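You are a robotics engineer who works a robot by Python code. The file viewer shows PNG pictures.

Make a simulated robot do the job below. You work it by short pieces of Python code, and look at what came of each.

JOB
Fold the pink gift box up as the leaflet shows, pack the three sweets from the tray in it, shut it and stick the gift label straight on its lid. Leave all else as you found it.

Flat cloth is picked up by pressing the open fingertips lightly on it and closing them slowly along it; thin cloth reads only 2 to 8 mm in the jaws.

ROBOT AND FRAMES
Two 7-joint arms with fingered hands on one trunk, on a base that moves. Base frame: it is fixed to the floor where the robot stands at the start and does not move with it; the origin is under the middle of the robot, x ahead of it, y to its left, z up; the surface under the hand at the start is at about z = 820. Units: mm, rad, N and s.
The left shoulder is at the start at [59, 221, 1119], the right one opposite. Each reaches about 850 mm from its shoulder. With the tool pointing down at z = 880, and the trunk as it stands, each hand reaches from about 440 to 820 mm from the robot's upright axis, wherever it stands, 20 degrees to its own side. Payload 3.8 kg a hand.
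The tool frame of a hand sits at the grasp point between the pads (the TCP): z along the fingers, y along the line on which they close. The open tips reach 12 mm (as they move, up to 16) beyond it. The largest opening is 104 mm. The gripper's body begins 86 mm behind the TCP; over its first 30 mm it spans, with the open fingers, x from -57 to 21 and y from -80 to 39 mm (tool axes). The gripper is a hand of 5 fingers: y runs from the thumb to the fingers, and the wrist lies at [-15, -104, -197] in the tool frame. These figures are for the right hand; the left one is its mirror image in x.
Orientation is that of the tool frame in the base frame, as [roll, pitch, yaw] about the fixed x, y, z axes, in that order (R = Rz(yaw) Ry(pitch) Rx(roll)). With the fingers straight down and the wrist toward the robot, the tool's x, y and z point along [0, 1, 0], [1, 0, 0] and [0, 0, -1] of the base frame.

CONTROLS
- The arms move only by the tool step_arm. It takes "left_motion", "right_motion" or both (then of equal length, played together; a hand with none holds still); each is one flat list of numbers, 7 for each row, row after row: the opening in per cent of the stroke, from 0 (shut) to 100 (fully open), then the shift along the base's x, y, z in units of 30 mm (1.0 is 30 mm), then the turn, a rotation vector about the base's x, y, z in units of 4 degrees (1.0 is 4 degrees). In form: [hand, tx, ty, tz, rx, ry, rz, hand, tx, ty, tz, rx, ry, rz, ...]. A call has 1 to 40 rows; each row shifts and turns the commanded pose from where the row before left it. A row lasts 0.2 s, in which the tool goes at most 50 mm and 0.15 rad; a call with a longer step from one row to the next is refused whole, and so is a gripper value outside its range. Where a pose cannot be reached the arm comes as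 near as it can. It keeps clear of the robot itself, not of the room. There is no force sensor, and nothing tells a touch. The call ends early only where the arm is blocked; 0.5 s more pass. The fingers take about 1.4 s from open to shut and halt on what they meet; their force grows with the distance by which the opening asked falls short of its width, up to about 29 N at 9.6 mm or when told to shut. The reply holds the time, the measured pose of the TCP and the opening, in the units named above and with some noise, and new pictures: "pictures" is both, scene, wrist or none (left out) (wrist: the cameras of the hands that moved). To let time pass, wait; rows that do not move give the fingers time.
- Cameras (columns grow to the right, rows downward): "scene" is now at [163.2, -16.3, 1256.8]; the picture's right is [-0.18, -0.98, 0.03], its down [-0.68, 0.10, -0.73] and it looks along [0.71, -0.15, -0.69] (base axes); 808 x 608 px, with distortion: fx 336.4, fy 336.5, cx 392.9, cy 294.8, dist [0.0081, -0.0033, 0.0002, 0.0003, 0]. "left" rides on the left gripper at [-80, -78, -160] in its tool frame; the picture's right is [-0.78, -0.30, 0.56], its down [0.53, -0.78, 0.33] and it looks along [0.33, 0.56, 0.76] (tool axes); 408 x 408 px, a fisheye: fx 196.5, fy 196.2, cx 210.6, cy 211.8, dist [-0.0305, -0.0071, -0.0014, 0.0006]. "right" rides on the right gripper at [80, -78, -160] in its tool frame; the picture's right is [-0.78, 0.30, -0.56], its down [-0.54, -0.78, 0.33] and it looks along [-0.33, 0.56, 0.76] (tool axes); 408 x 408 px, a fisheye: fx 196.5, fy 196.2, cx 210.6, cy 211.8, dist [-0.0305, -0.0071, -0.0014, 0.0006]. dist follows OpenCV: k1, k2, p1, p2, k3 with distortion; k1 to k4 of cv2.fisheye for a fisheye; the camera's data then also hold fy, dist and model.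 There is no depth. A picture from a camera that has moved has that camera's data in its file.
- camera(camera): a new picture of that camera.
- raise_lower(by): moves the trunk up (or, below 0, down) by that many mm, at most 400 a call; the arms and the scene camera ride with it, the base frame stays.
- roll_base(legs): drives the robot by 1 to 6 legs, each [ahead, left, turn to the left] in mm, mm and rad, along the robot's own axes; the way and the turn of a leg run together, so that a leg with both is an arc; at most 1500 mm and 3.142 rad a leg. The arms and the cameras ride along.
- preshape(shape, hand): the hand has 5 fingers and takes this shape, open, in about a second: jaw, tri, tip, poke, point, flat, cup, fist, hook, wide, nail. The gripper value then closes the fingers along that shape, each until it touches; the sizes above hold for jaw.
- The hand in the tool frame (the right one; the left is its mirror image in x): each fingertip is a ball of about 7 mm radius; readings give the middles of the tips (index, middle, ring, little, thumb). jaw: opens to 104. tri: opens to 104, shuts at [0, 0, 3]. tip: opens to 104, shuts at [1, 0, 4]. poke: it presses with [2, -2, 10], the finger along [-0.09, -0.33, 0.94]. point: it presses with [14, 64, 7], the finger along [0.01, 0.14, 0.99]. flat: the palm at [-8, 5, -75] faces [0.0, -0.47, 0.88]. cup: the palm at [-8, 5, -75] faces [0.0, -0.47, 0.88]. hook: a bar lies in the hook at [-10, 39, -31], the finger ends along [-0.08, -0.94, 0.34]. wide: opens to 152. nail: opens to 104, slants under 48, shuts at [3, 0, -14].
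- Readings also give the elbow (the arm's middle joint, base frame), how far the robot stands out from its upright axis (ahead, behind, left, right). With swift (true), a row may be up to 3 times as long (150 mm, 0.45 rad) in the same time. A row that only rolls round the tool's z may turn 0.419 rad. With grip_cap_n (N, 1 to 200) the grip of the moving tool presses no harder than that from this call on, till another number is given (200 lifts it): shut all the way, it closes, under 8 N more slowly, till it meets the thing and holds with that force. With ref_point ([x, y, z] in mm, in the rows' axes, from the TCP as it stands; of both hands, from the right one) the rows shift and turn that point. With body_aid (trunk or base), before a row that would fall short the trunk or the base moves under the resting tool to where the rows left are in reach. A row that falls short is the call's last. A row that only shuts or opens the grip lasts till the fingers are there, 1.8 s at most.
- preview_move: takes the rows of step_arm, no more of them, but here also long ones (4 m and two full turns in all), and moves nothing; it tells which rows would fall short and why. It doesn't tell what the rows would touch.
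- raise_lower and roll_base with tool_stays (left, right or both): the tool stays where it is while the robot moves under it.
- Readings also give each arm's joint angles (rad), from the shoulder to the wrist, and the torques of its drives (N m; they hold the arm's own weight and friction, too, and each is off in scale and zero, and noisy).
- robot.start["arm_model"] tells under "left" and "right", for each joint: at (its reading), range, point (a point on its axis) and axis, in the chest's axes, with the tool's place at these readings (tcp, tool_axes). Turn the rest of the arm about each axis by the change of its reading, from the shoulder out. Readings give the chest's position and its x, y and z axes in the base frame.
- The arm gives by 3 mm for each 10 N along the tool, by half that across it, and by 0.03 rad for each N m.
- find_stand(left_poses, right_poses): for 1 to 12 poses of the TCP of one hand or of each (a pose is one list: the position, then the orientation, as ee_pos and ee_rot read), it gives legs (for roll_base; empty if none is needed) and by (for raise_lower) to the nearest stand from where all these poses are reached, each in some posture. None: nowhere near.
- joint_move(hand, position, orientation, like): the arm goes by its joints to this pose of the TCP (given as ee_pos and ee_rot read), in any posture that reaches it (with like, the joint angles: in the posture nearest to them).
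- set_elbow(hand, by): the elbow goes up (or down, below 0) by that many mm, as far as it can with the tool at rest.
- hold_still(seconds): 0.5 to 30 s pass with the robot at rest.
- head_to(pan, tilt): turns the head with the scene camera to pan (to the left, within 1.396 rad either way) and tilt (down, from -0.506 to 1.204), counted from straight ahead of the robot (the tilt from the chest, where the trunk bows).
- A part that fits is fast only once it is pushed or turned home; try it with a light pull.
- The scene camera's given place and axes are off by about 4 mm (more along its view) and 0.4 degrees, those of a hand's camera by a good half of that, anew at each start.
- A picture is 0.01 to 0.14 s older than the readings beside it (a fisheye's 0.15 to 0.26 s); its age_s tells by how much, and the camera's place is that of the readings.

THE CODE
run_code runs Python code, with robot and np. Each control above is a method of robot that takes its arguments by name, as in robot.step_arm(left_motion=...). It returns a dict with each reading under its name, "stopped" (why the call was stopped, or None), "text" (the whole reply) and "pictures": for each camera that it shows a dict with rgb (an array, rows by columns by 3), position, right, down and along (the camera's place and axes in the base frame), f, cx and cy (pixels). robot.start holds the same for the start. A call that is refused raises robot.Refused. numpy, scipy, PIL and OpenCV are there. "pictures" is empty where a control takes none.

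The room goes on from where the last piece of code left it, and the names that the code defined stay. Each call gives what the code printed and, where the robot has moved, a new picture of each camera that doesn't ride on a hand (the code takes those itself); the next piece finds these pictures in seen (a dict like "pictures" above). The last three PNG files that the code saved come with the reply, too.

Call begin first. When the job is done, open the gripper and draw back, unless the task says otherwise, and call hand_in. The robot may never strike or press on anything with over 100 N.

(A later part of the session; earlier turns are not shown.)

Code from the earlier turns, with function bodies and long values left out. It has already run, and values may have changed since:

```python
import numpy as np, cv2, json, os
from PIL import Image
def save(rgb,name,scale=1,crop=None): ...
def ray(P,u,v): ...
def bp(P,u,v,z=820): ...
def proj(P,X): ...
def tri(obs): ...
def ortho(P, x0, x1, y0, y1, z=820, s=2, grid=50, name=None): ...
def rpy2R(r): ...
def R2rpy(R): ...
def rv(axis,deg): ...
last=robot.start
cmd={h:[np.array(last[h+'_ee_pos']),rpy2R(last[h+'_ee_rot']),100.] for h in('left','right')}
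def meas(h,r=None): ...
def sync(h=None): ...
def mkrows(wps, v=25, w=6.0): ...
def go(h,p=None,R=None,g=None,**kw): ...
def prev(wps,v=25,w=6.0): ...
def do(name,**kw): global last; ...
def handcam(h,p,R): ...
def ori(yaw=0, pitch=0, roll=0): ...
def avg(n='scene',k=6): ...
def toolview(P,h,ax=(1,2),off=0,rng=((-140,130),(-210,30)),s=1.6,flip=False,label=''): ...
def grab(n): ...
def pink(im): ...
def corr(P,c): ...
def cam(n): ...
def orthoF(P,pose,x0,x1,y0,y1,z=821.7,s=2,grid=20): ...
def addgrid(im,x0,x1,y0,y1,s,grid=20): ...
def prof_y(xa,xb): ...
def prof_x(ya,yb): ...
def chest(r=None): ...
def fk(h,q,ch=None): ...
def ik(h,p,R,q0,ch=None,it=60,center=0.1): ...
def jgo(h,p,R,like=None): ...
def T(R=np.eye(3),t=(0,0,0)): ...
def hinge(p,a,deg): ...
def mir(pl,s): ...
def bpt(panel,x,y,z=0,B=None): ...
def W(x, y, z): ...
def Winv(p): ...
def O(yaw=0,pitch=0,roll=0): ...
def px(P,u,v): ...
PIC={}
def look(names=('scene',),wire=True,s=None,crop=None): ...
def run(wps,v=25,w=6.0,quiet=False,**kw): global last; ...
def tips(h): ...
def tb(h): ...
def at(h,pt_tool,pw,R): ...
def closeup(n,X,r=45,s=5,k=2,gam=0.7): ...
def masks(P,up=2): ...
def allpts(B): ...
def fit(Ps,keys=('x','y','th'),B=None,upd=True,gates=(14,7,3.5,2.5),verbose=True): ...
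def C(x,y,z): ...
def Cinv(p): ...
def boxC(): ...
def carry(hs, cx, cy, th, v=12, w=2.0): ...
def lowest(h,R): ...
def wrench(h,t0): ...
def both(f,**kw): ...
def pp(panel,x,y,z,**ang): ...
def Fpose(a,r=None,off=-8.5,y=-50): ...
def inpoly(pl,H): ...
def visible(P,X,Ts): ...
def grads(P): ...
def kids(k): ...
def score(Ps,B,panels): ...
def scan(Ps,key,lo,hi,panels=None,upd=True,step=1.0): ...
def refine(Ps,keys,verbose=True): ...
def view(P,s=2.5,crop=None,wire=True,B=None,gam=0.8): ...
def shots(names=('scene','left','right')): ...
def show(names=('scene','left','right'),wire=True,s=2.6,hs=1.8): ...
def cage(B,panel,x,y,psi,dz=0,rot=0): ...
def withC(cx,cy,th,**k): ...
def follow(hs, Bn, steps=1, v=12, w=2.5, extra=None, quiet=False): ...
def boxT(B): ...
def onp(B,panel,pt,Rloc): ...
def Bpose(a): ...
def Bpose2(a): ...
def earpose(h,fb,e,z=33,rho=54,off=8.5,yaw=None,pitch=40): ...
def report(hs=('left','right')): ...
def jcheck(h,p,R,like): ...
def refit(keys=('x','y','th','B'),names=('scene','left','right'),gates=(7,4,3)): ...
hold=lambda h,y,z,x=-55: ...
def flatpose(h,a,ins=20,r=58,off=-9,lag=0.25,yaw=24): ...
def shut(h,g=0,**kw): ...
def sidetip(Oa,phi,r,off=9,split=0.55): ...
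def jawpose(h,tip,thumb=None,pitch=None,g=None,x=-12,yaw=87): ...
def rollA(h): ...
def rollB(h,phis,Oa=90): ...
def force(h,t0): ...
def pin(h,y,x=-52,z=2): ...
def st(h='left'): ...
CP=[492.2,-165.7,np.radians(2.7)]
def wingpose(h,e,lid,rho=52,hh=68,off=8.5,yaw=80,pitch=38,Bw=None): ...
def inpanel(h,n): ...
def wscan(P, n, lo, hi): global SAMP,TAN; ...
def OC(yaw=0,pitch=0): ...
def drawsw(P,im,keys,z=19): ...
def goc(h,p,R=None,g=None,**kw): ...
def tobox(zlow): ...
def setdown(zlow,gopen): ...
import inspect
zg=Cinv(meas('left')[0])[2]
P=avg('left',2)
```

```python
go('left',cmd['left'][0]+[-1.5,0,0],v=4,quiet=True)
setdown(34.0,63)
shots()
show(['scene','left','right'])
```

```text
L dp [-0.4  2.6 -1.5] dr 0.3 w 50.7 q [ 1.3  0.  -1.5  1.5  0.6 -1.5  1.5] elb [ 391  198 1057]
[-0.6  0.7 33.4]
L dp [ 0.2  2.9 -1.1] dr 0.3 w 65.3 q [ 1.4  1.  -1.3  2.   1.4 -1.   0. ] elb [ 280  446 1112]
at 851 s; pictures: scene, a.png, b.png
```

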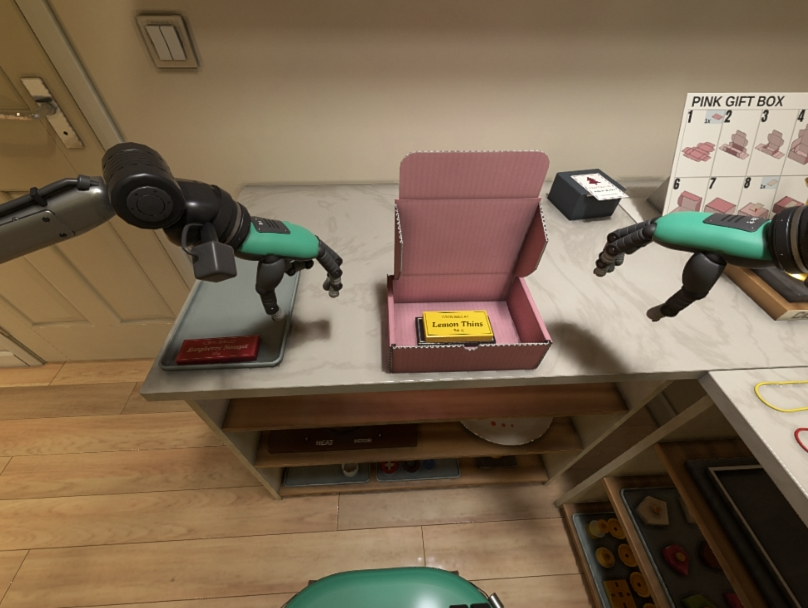

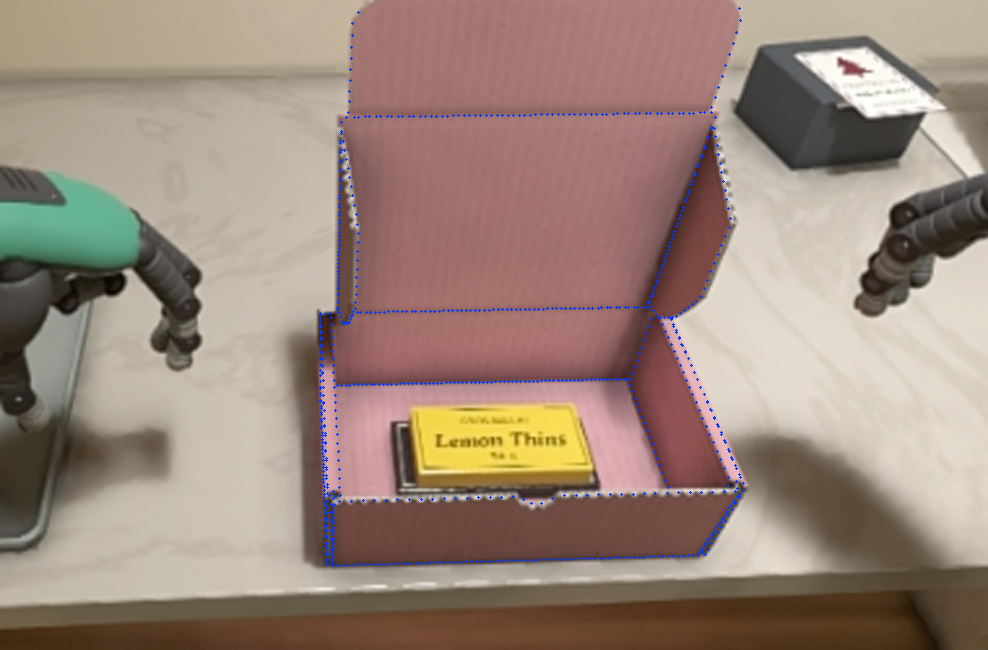

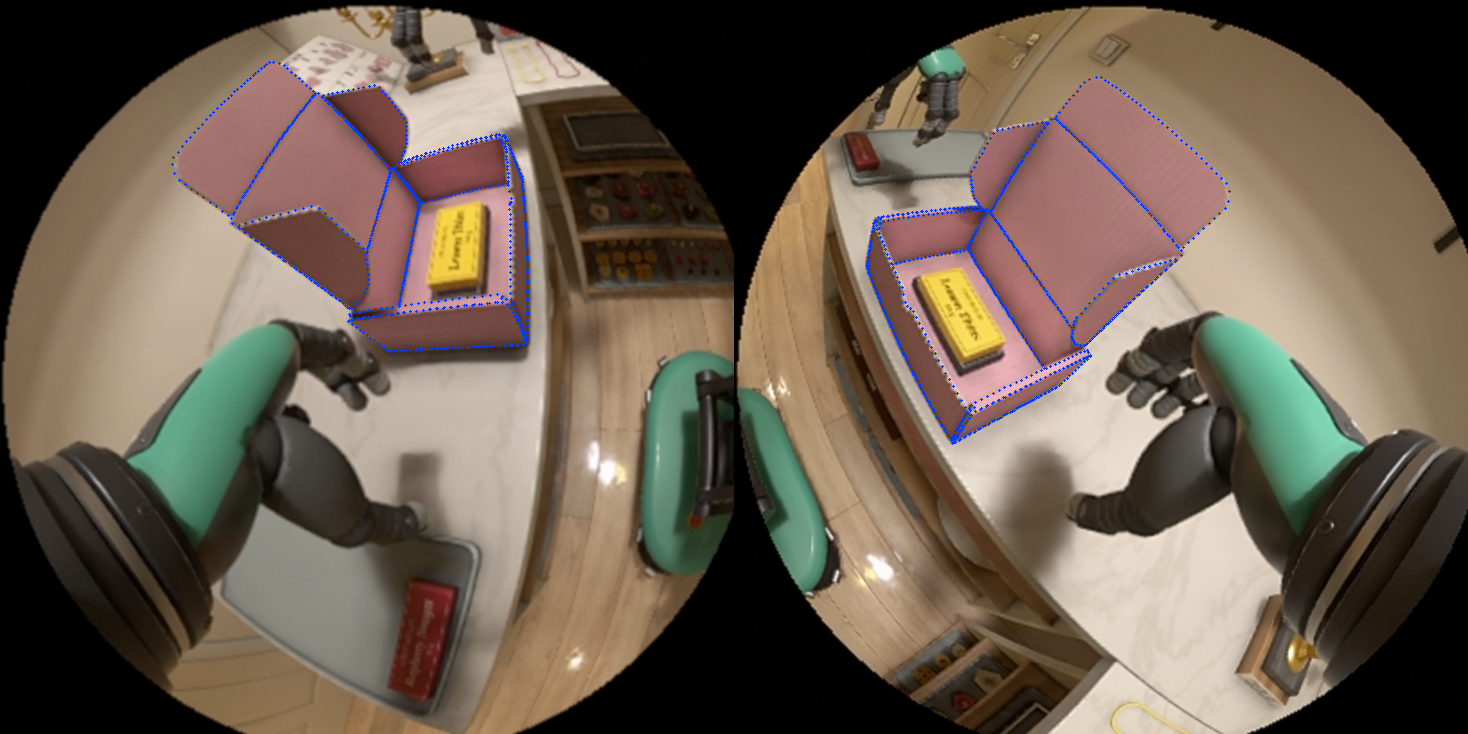

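```python
Rr=OC(2.5,0)
wp={'left':[(C(88,420,75),Rr,85)]}
r=prev(wp,v=20)
run(wp,v=20,w=5)
print(np.array([Cinv(t) for t in tips('left')]).round(1))
P=avg('left',3); PIC['left']=P
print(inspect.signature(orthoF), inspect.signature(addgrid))
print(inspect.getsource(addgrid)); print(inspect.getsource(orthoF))
Image.fromarray(view(P,s=2.2,wire=False)).save('a.png')
```

```text
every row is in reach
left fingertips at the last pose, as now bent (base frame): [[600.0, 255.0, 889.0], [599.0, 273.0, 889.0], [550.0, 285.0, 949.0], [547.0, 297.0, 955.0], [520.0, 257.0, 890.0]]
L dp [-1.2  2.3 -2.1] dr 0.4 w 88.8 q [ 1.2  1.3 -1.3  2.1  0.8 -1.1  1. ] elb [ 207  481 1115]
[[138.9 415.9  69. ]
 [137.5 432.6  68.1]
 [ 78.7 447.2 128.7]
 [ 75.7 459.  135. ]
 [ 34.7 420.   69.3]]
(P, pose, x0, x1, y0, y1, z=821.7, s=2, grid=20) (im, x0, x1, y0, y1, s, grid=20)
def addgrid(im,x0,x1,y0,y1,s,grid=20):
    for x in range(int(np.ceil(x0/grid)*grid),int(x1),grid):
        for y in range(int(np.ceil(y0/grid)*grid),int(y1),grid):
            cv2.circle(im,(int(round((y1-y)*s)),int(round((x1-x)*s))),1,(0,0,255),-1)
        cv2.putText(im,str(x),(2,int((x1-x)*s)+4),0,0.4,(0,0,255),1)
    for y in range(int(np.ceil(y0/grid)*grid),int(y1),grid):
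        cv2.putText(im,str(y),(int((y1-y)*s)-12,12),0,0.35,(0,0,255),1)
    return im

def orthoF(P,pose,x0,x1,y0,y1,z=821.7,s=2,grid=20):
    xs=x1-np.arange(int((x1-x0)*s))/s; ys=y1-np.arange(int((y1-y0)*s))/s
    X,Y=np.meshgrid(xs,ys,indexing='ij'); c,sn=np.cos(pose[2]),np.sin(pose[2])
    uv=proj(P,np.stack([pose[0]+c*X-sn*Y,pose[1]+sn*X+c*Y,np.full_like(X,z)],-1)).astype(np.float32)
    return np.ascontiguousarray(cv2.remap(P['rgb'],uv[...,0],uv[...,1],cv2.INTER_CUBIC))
at 854 s; pictures: scene, a.png
```

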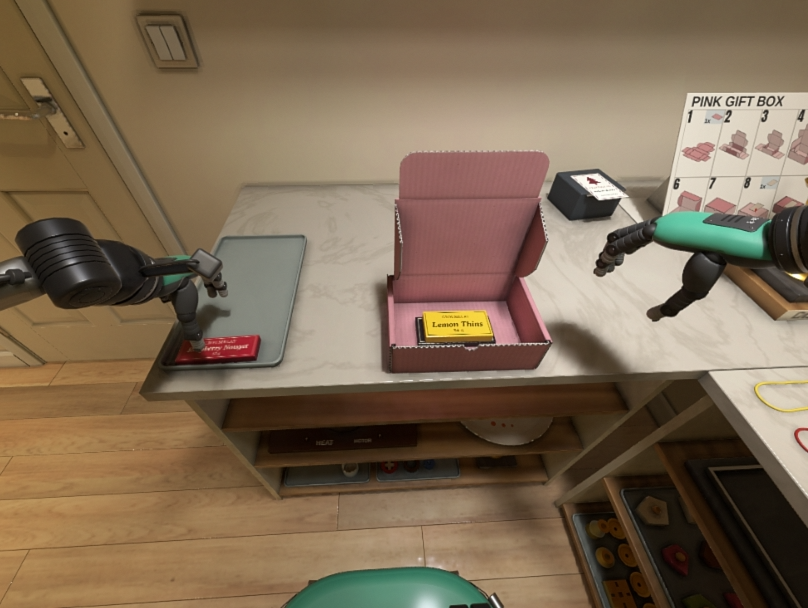

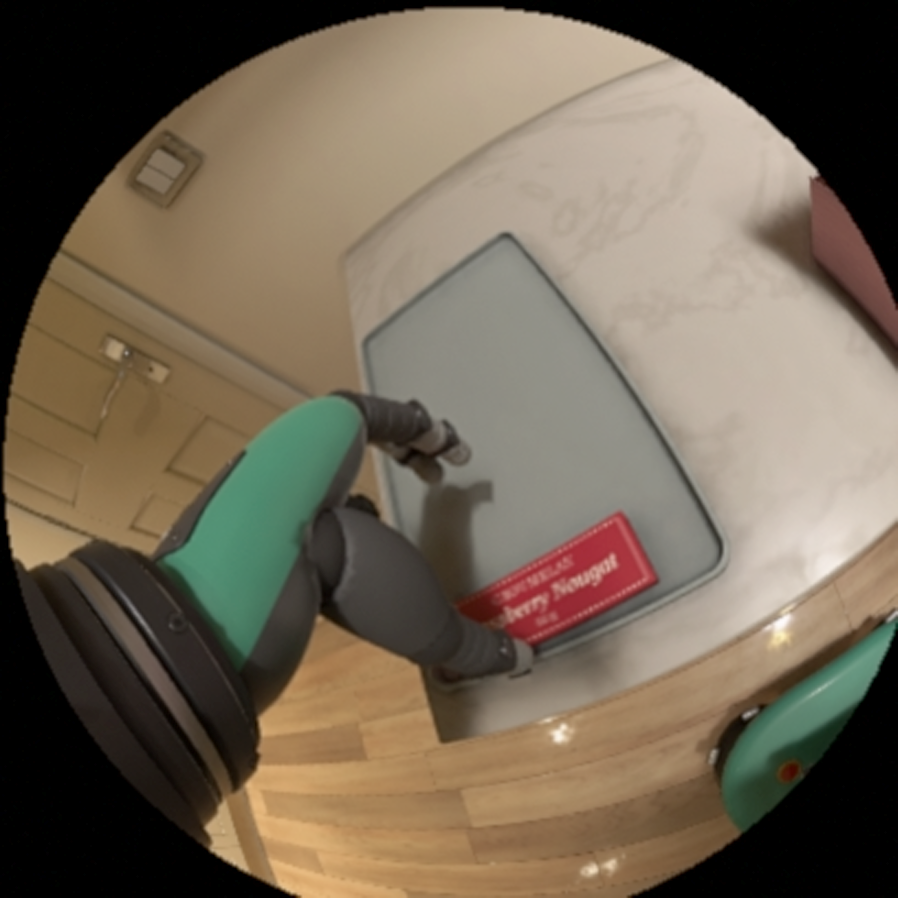

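```python
P=PIC['left']
a=addgrid(orthoF(P,CP,10,130,340,500,839,5),10,130,340,500,5)
S=avg('scene',3)
b=addgrid(orthoF(S,CP,10,130,340,500,839,5),10,130,340,500,5)
Image.fromarray(np.hstack([a,b])).save('a.png')
```

```text
at 854 s; pictures: a.png
```

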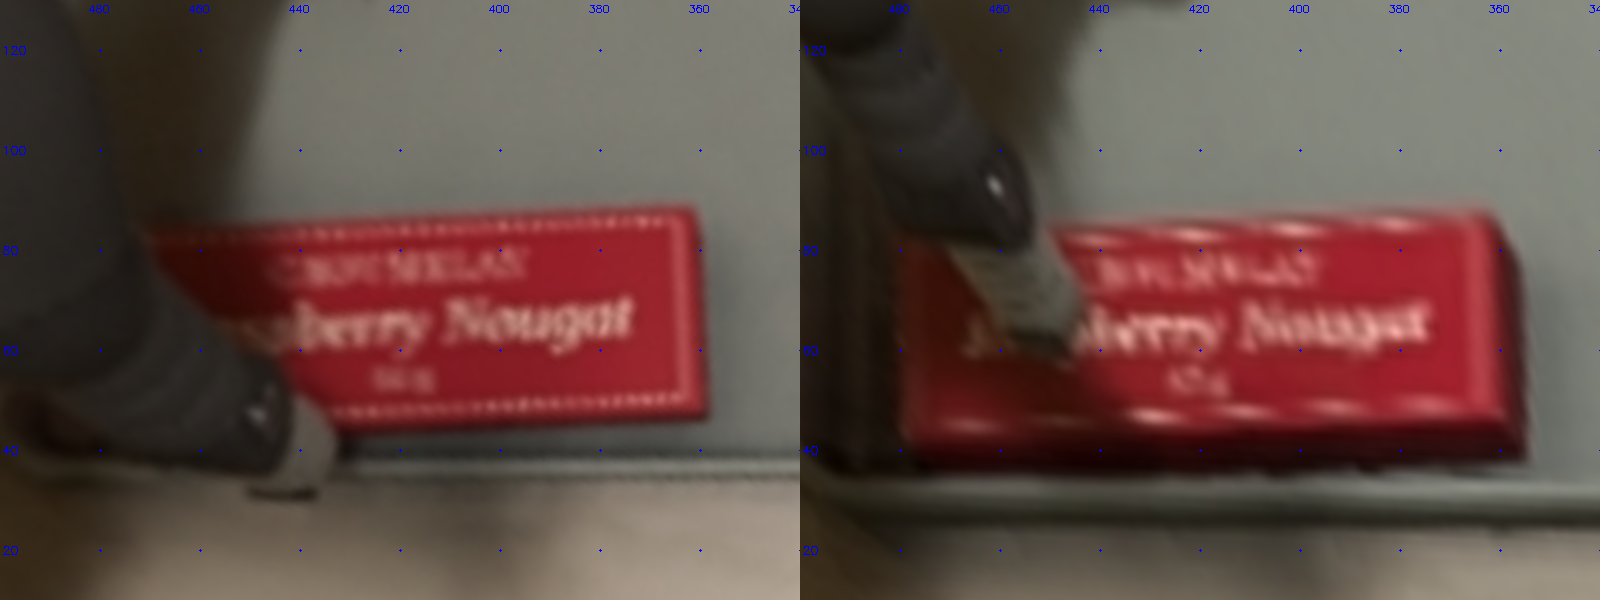

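```python
go('left',C(87,420,40),v=12,quiet=True)
go('left',C(87,420,26.5),v=5)
print(np.array([Cinv(t) for t in tips('left')]).round(1))
go('left',C(93,420,25),v=3,quiet=True)
go('left',C(100,420,22),v=3,quiet=True)
go('left',C(112,420,21.5),v=4)
print(np.array([Cinv(t) for t in tips('left')]).round(1))
P=avg('left',2); S=avg('scene',2)
a=addgrid(orthoF(P,CP,10,180,340,500,839,4),10,180,340,500,4)
b=addgrid(orthoF(S,CP,10,180,340,500,839,4),10,180,340,500,4)
Image.fromarray(np.hstack([a,b])).save('a.png')
```

```text
L dp [-1.4  3.  -2.5] dr 0.4 w 88.8 q [ 1.2  1.3 -1.4  2.1  0.7 -1.   1.1] elb [ 207  480 1105]
[[137.8 416.5  20.1]
 [136.4 433.2  19.2]
 [ 77.6 447.8  79.8]
 [ 74.5 459.7  86.1]
 [ 33.5 420.7  20.4]]
L dp [-2.1  2.8 -1.4] dr 0.6 w 86.1 q [ 1.2  1.2 -1.3  2.   0.7 -1.   1. ] elb [ 227  473 1096]
[[162.  416.4  15.6]
 [160.6 433.2  14.7]
 [102.6 447.7  76. ]
 [ 99.6 459.5  82.4]
 [ 58.4 420.8  18. ]]
at 860 s; pictures: scene, a.png
```

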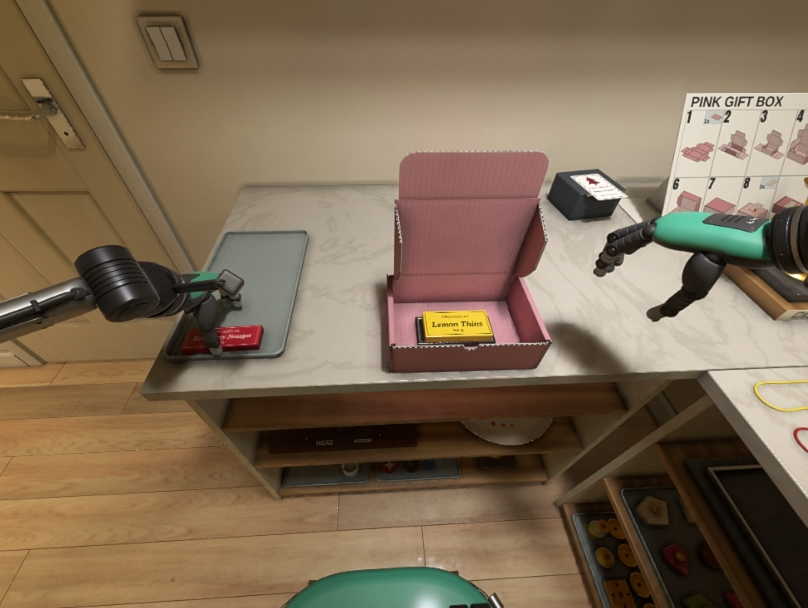

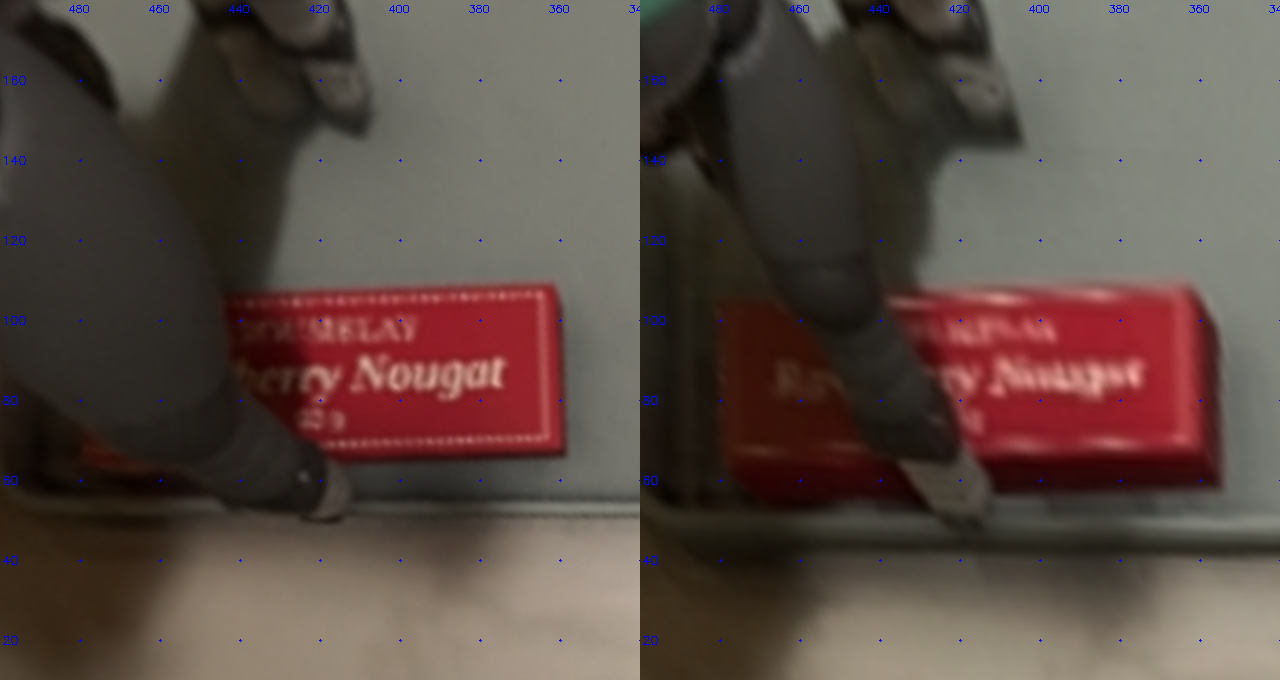

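```python
go('left',C(112,420,26),v=3,quiet=True)
print(np.array([Cinv(t) for t in tips('left')]).round(1)[[0,4]])
go('left',C(122,420,25.5),v=3,quiet=True)
go('left',C(132,420,23),v=3,quiet=True)
print(np.array([Cinv(t) for t in tips('left')]).round(1)[[0,4]])
P=avg('left',2); S=avg('scene',2)
a=addgrid(orthoF(P,CP,10,180,340,500,839,4),10,180,340,500,4)
b=addgrid(orthoF(S,CP,10,180,340,500,839,4),10,180,340,500,4)
Image.fromarray(np.hstack([a,b])).save('a.png')
# tray now vs. at the start
S0=robot.start['pictures']['scene']
print(S0.keys())
```

```text
[[162.1 416.2  20.8]
 [ 60.7 419.2  20.8]]
[[183.1 416.2  17.9]
 [ 79.9 420.6  19.1]]
dict_keys(['position', 'right', 'down', 'along', 'f', 'cx', 'cy', 'fy', 'dist', 'model', 'age_s', 'rgb'])
at 863 s; pictures: scene, a.png
```

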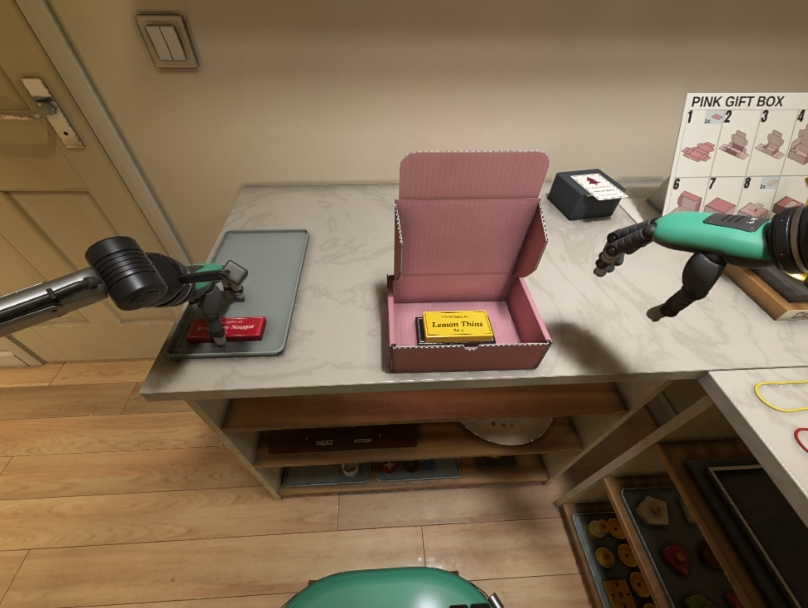

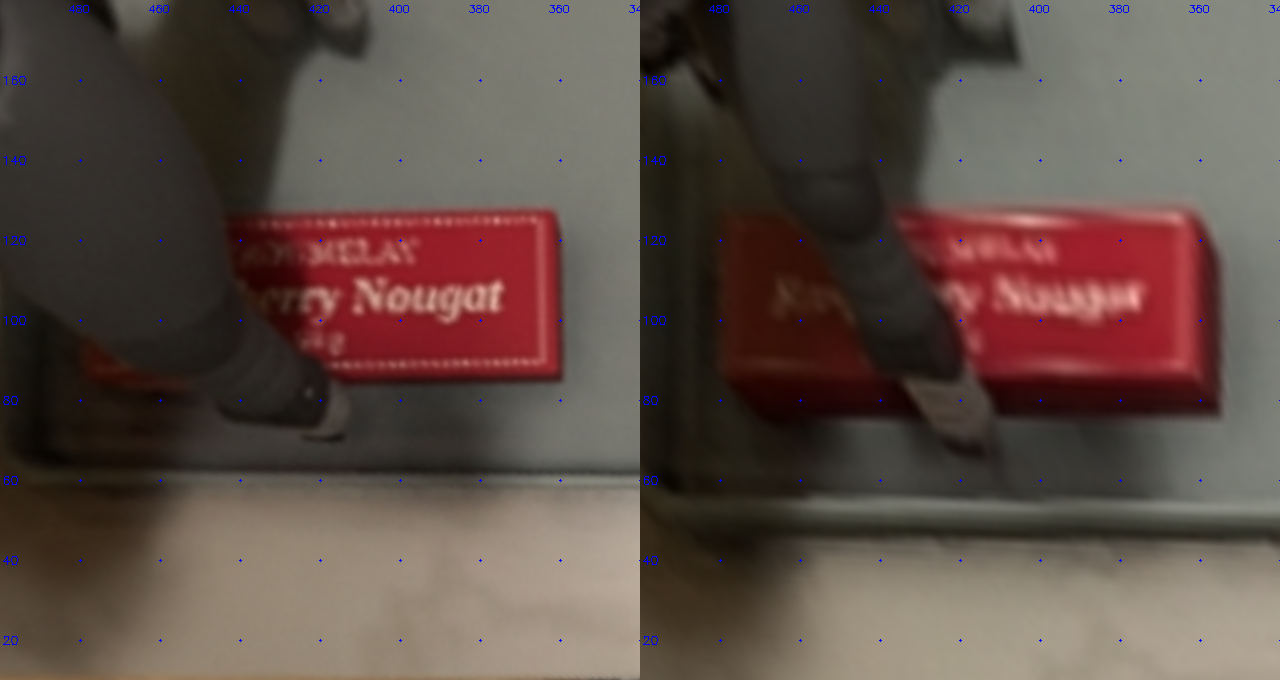

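```python
go('left',C(129,420,19.5),v=3,quiet=True)
print(np.array([Cinv(t) for t in tips('left')]).round(1)[[0,1,4]])
go('left',C(104,420,19.5),v=3,quiet=True)
print(np.array([Cinv(t) for t in tips('left')]).round(1)[[0,1,4]])
P=avg('left',2); S=avg('scene',2)
a=addgrid(orthoF(P,CP,10,180,340,500,839,4),10,180,340,500,4)
b=addgrid(orthoF(S,CP,10,180,340,500,839,4),10,180,340,500,4)
Image.fromarray(np.hstack([a,b])).save('a.png')
```

```text
[[182.1 415.7  13.4]
 [180.7 432.5  12.6]
 [ 78.9 420.2  14.4]]
[[155.5 416.3  13.5]
 [154.  433.   12.6]
 [ 50.  420.4  14.1]]
at 866 s; pictures: scene, a.png
```

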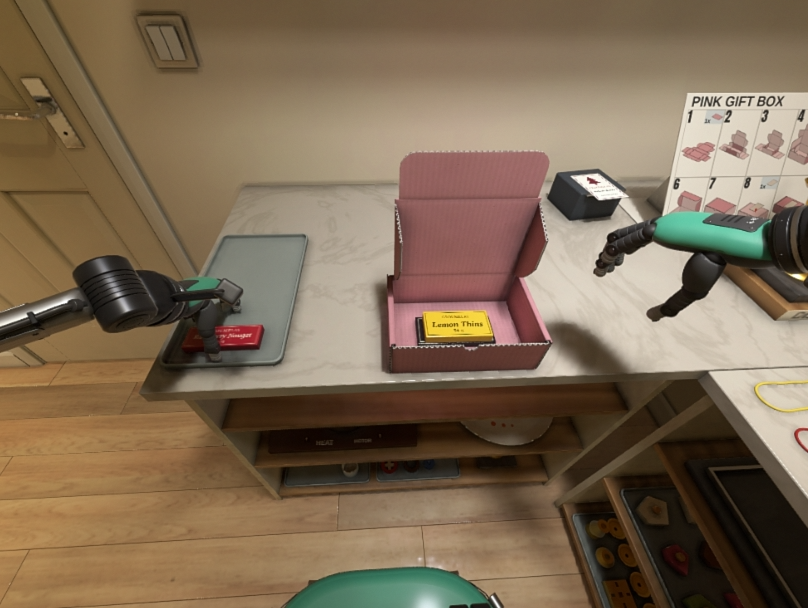

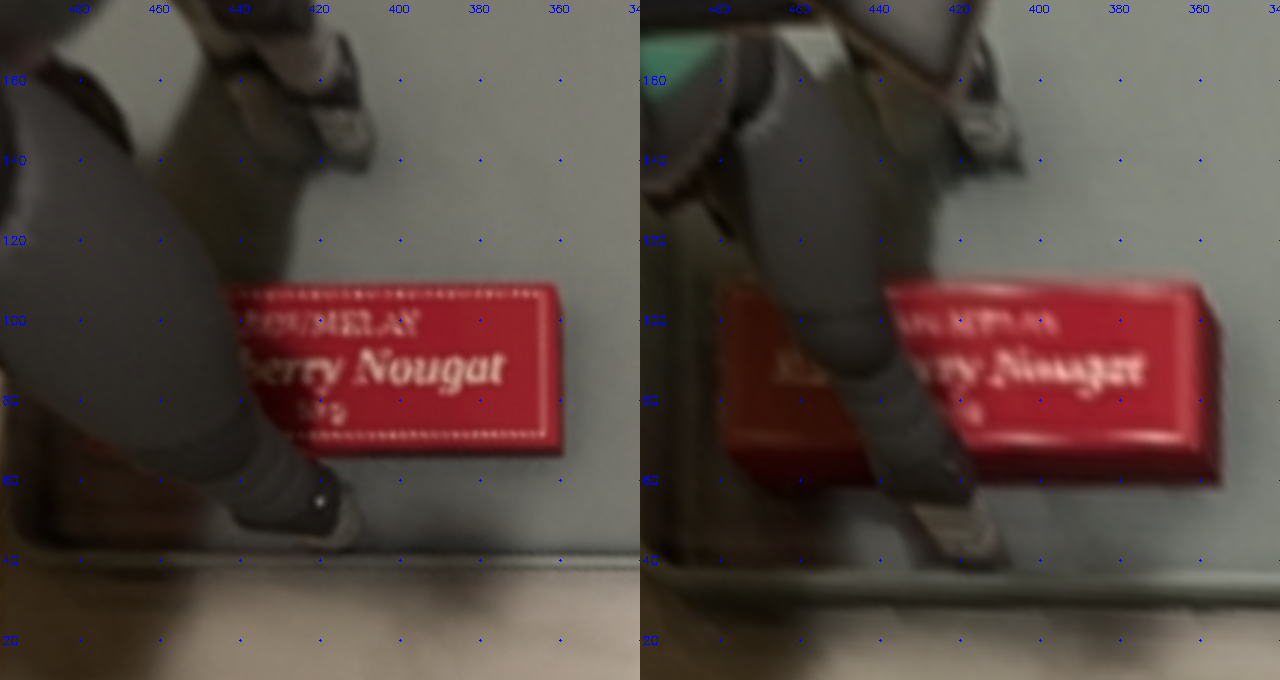

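```python
go('left',C(101,420,19.5),v=2,quiet=True)
go('left',C(101,420,20.5),OC(0.7,0),72,v=2,quiet=True)
go('left',C(94,419,20.5),OC(0.7,0),60,v=4,quiet=True)
go('left',C(86.5,419,20.3),OC(0.7,0),52,v=4)
print(np.array([Cinv(t) for t in tips('left')]).round(1)[[0,1,4]])
for g in (46,40,28):
    go('left',g=g,grip_cap_n=7)
print(np.array([Cinv(t) for t in tips('left')]).round(1)[[0,1,4]])
zg=Cinv(meas('left')[0])[2]; print('zg',zg)
go('left',cmd['left'][0]+[0,0,40],v=8)
P=avg('left',2)
Image.fromarray(view(P,s=2.2,wire=False)).save('a.png')
```

```text
L dp [-2.   1.3 -1.8] dr 0.2 w 51.9 q [ 1.1  1.3 -1.3  2.1  0.7 -1.   1.1] elb [ 208  479 1098]
[[117.6 411.5  15.1]
 [117.5 429.8  14.4]
 [ 51.4 419.9  15.6]]
L dp [-1.8  1.3 -1.8] dr 0.2 w 47.7 q [ 1.1  1.3 -1.3  2.1  0.7 -1.   1.1] elb [ 208  479 1098]
L dp [-1.8  1.3 -1.8] dr 0.2 w 42.2 q [ 1.1  1.3 -1.3  2.1  0.7 -1.   1.1] elb [ 208  479 1098]
L dp [-1.7  1.3 -1.5] dr 0.2 w 36.7 q [ 1.1  1.3 -1.3  2.1  0.7 -1.   1.1] elb [ 208  479 1098]
[[109.7 411.4  14.7]
 [109.7 428.3  14.5]
 [ 57.9 420.3  15.9]]
zg 18.799999999999955
L dp [-3.8  2.5 -2.2] dr 0.2 w 36.4 q [ 1.2  1.3 -1.3  2.1  0.8 -1.1  1. ] elb [ 202  485 1115]
at 874 s; pictures: scene, a.png
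```

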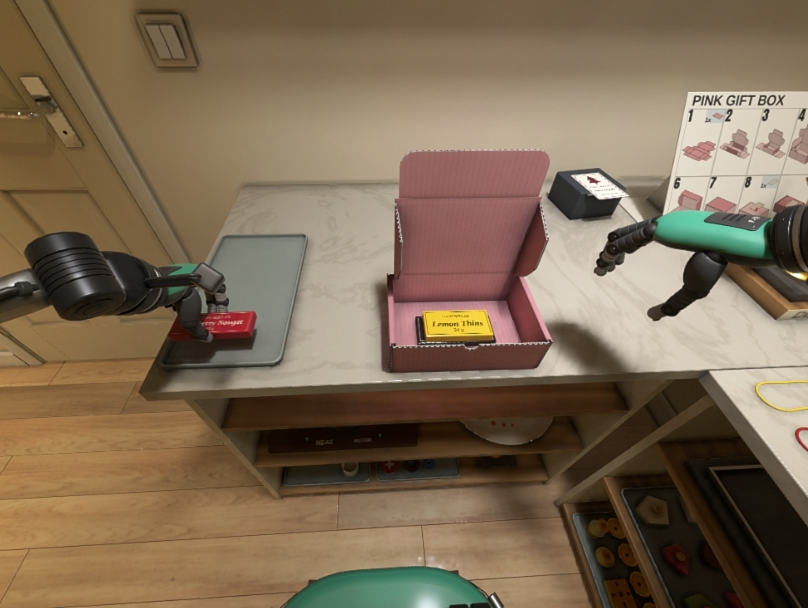

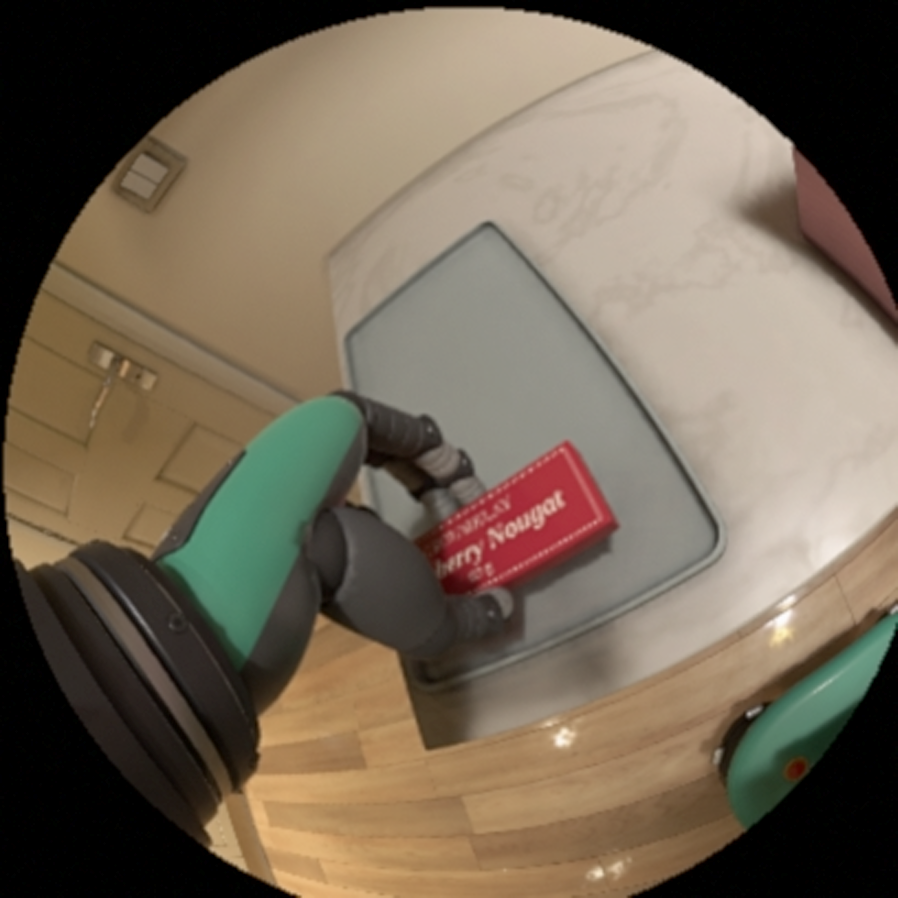

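```python
go('left',cmd['left'][0]+[0,0,60],v=15)
tobox(53)
shots()
show(['scene','left','right'])
```

```text
L dp [-1.9  2.5 -2.6] dr 0.2 w 36.4 q [ 1.3  1.3 -1.2  2.2  1.  -1.2  1. ] elb [ 203  486 1129]
every row is in reach
left fingertips at the last pose, as now bent (base frame): [[603.0, -138.0, 927.0], [602.0, -121.0, 927.0], [571.0, -105.0, 996.0], [571.0, -93.0, 1001.0], [550.0, -131.0, 928.0]]
L dp [-0.6  3.2 -3.3] dr 0.1 w 36.4 q [ 1.5  0.  -1.4  1.6  0.7 -1.6  1.4] elb [ 403  201 1094]
fit {'x': '580.4±0.3', 'y': '-131.4±0.2', 'th': '1.9±0.2'} n [169, 204] rms 0.65
C (array([89.8, 30.1]), -0.8)
L dp [-1.1  3.5 -0.9] dr 0.1 w 36.4 q [ 1.4  0.  -1.5  1.5  0.6 -1.6  1.4] elb [ 396  198 1073]
[-0.4  0.3 69.4]
at 884 s; pictures: scene, a.png, b.png
```

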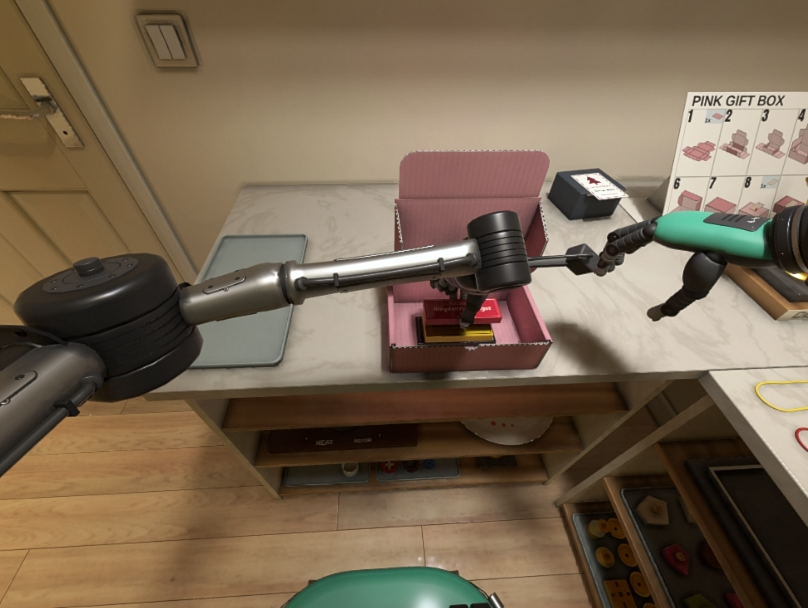

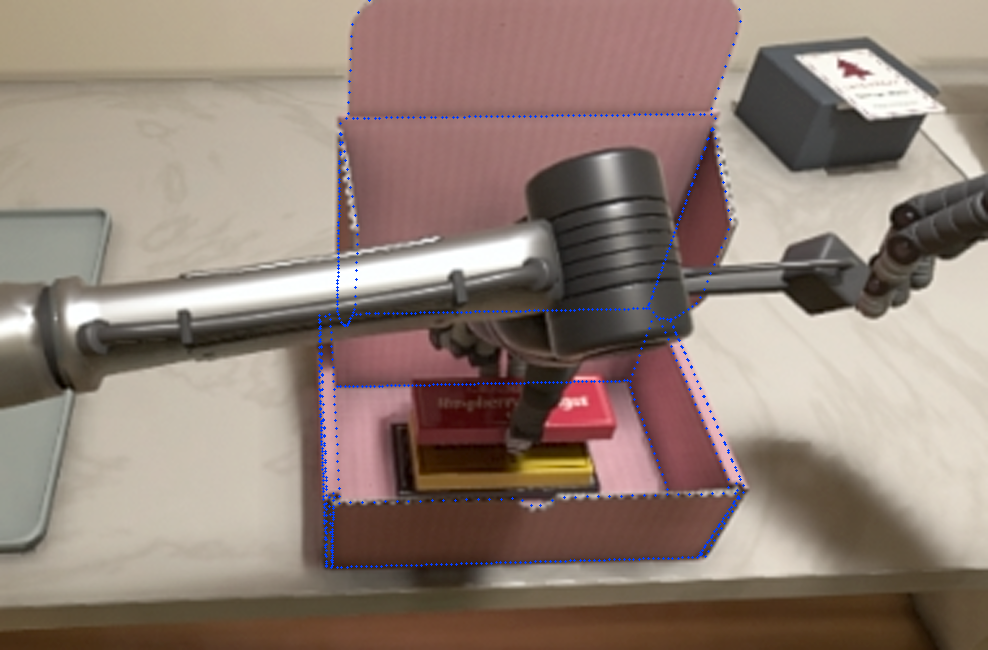

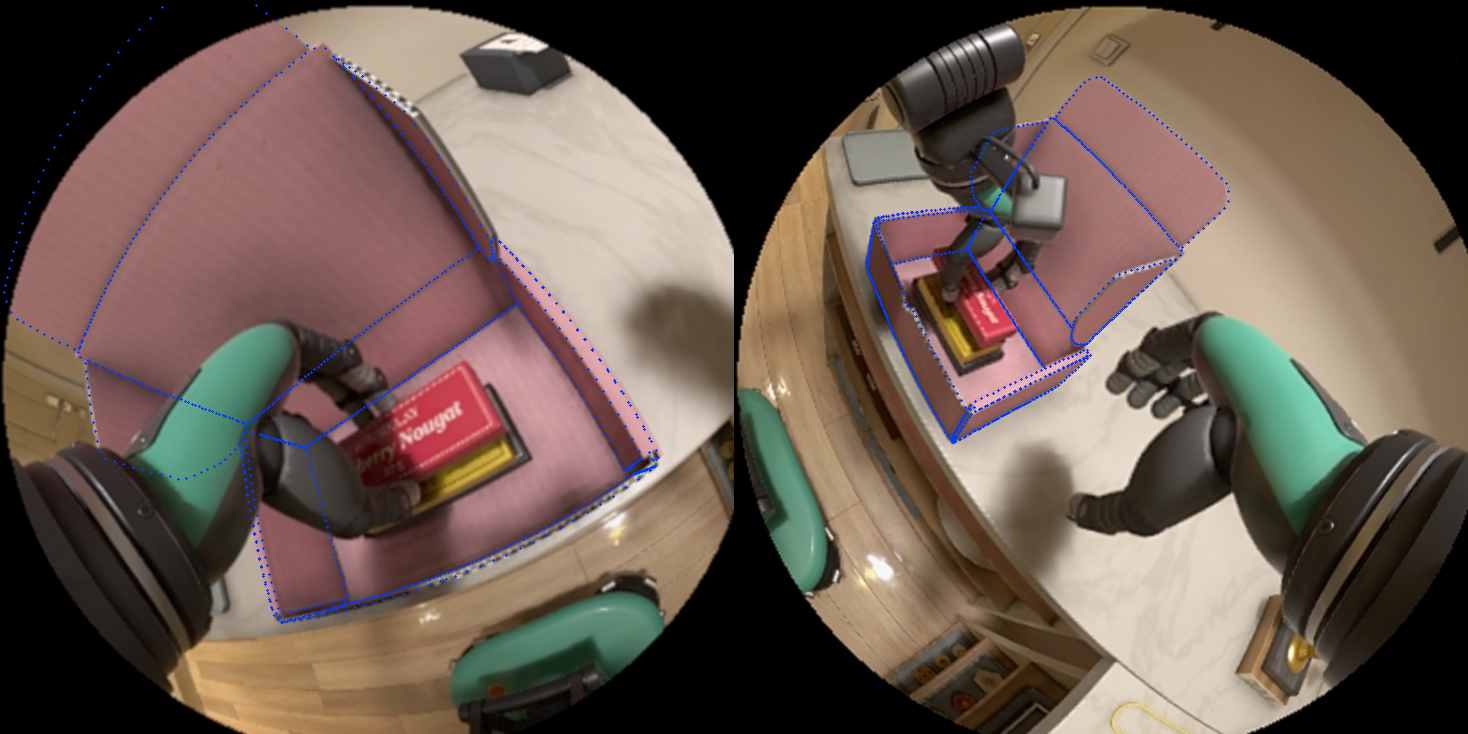

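```python
setdown(52.8,56)
shots()
show(['scene','left','right'])
```

```text
L dp [ 0.   3.3 -2.7] dr 0.1 w 36.8 q [ 1.4  0.  -1.5  1.5  0.6 -1.5  1.5] elb [ 399  199 1070]
[ 0.7  0.1 50.3]
L dp [-1.5  0.3 -3.1] dr 0.4 w 58.0 q [ 1.4  1.  -1.3  2.   1.4 -1.   0. ] elb [ 284  447 1111]
at 893 s; pictures: scene, a.png, b.png
```

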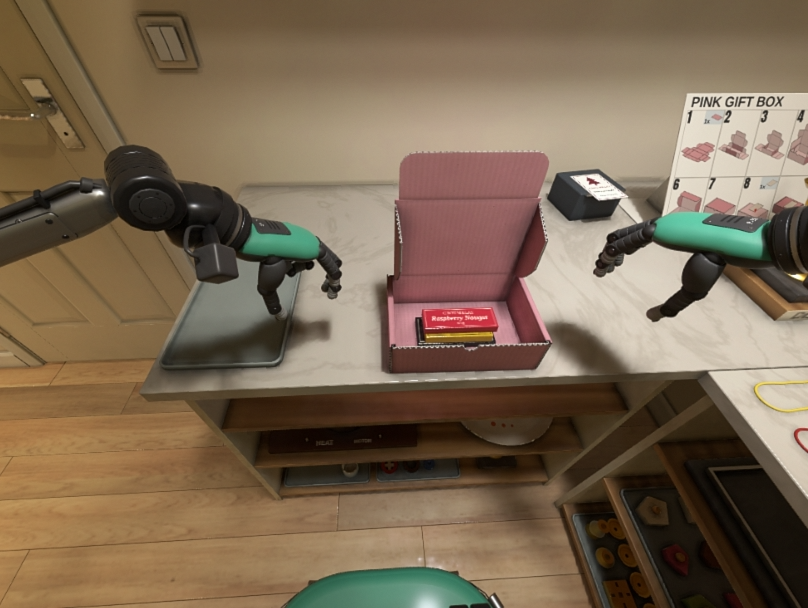

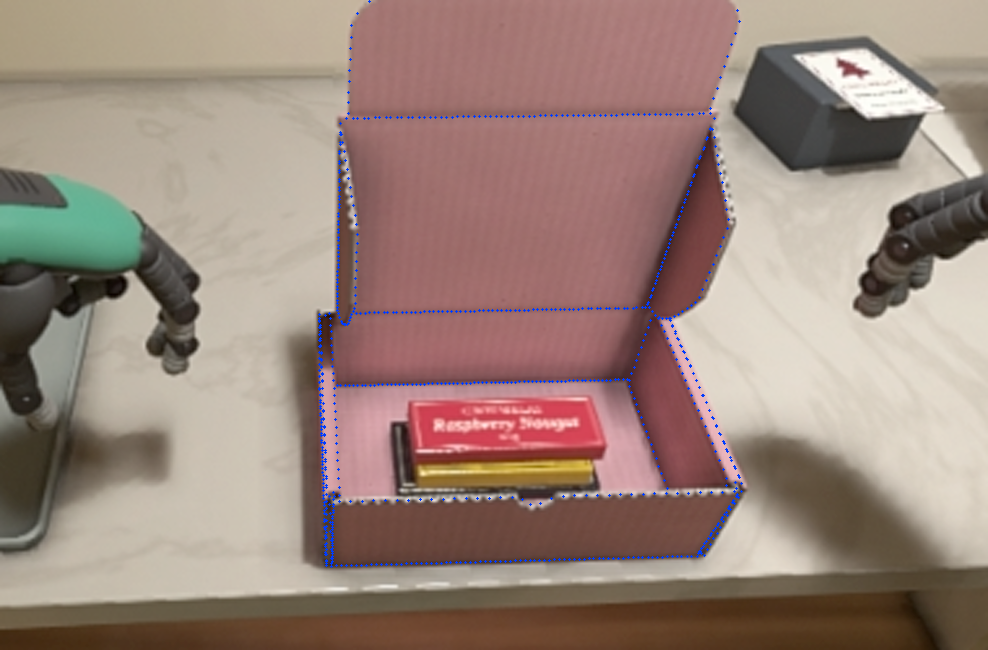

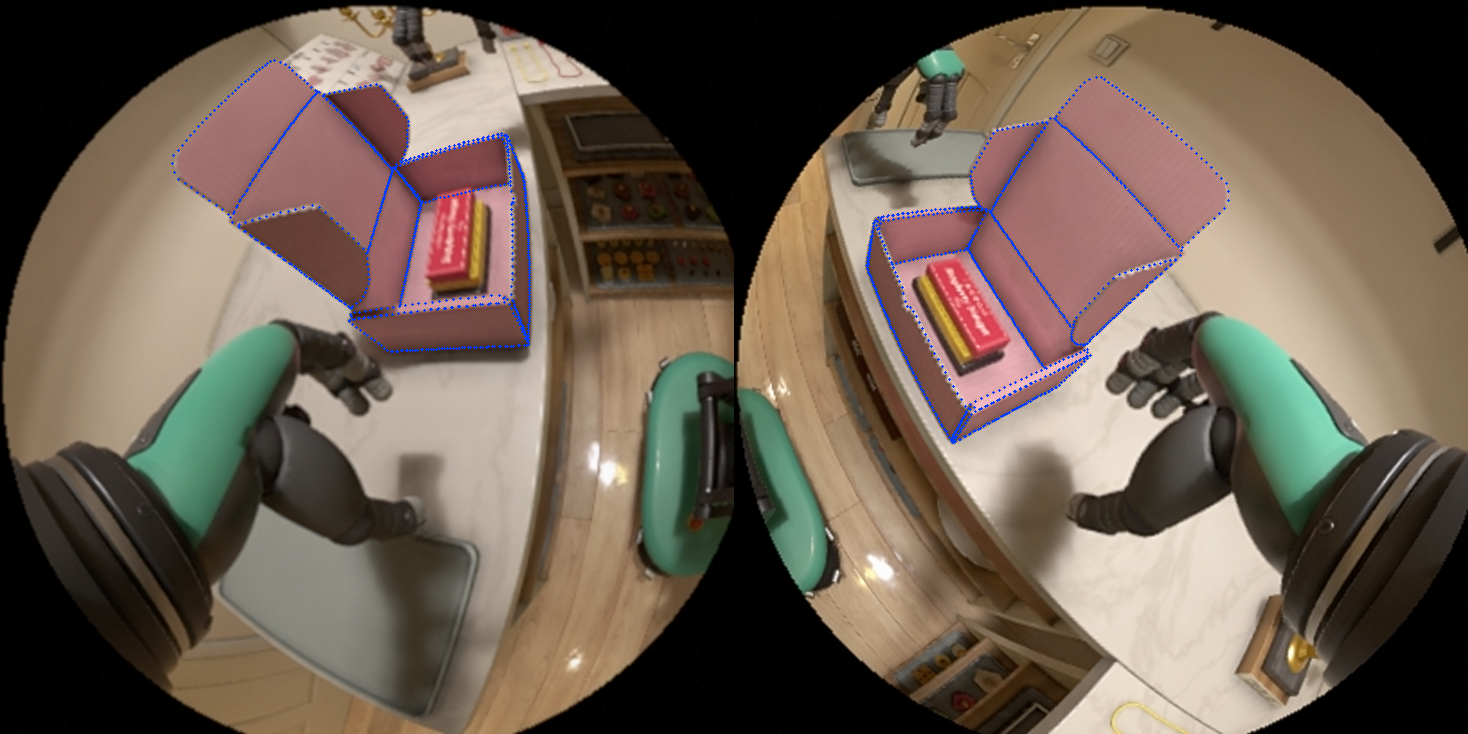

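```python
# lift the left hand above lid height is not needed: keep it left of the box by moving it left first
run({'left':[(W(-70,330,200),O(-45,10),None)],'right':[(W(-90,-130,200),O(30,10),None)]},v=22)
r=do('roll_base',legs=[[-25,-115,0]]); sync()
print(last['robot x, y, heading'], Winv(meas('left')[0]).round(), Winv(meas('right')[0]).round())
do('head_to',pan=-0.55,tilt=0.5)
S=avg('scene',4)
Image.fromarray(S['rgb']).save('a.png')
```

```text
L dp [-1.3  2.6 -2.4] dr 0.4 w 58.0 q [ 1.4  1.5 -1.1  2.3  1.7 -0.9 -0. ] elb [ 146  498 1159]
R dp [-0.2  1.6  0.4] dr 0.3 w 65.0 q [ 0.9  1.9 -0.7  2.4  1.7 -0.6  0.1] elb [ 106 -518 1238]
[57.3, -127.4, 0.046] [-93. 219. 196.] [-113. -241.  201.]
at 897 s; pictures: scene, a.png
```

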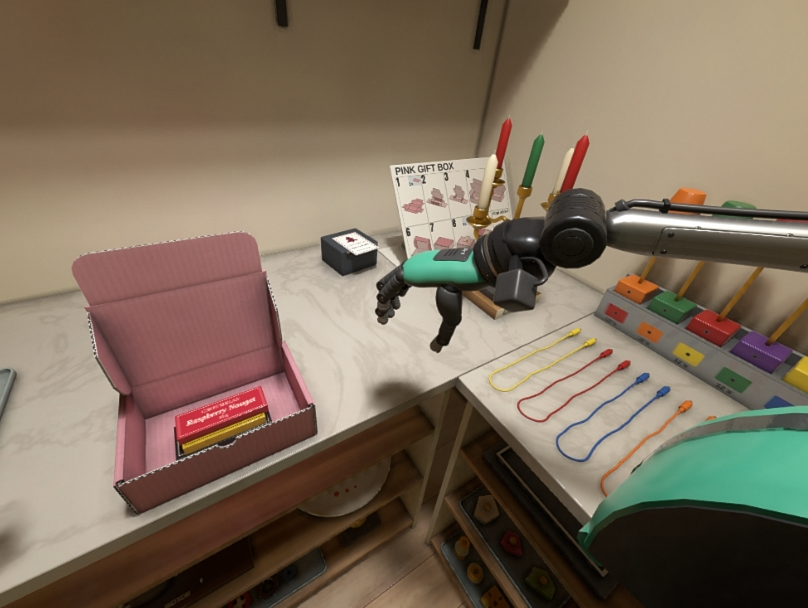

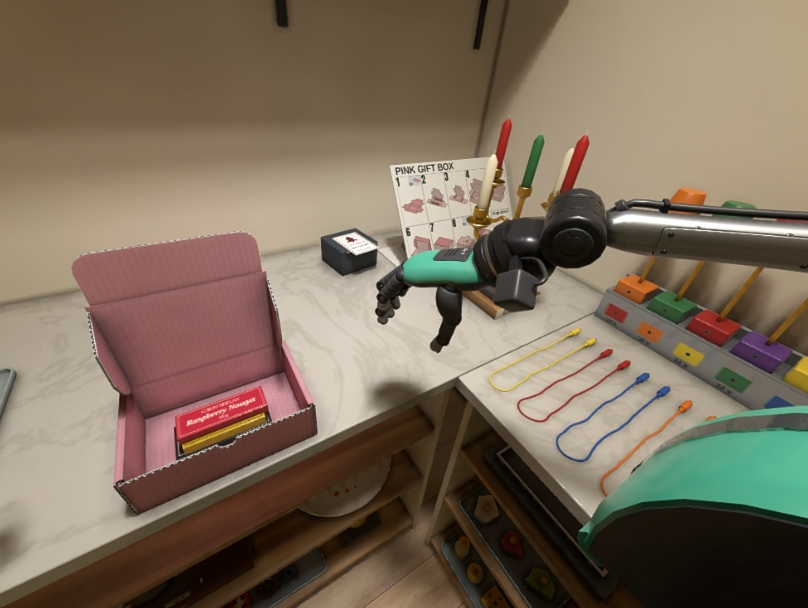

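```python
go('right',W(-90,-90,180),O(30,10),v=22)
S=avg('scene',6)
im=cv2.resize(S['rgb'][150:290,380:540],None,fx=7,fy=7,interpolation=cv2.INTER_CUBIC)
Image.fromarray(im).save('a.png')
```

```text
R dp [-0.3 -1.6  1.4] dr 0.3 w 65.0 q [ 0.9  1.1 -0.7  2.4  1.  -1.3  0.7] elb [ 254 -592 1063]
at 899 s; pictures: scene, a.png
```

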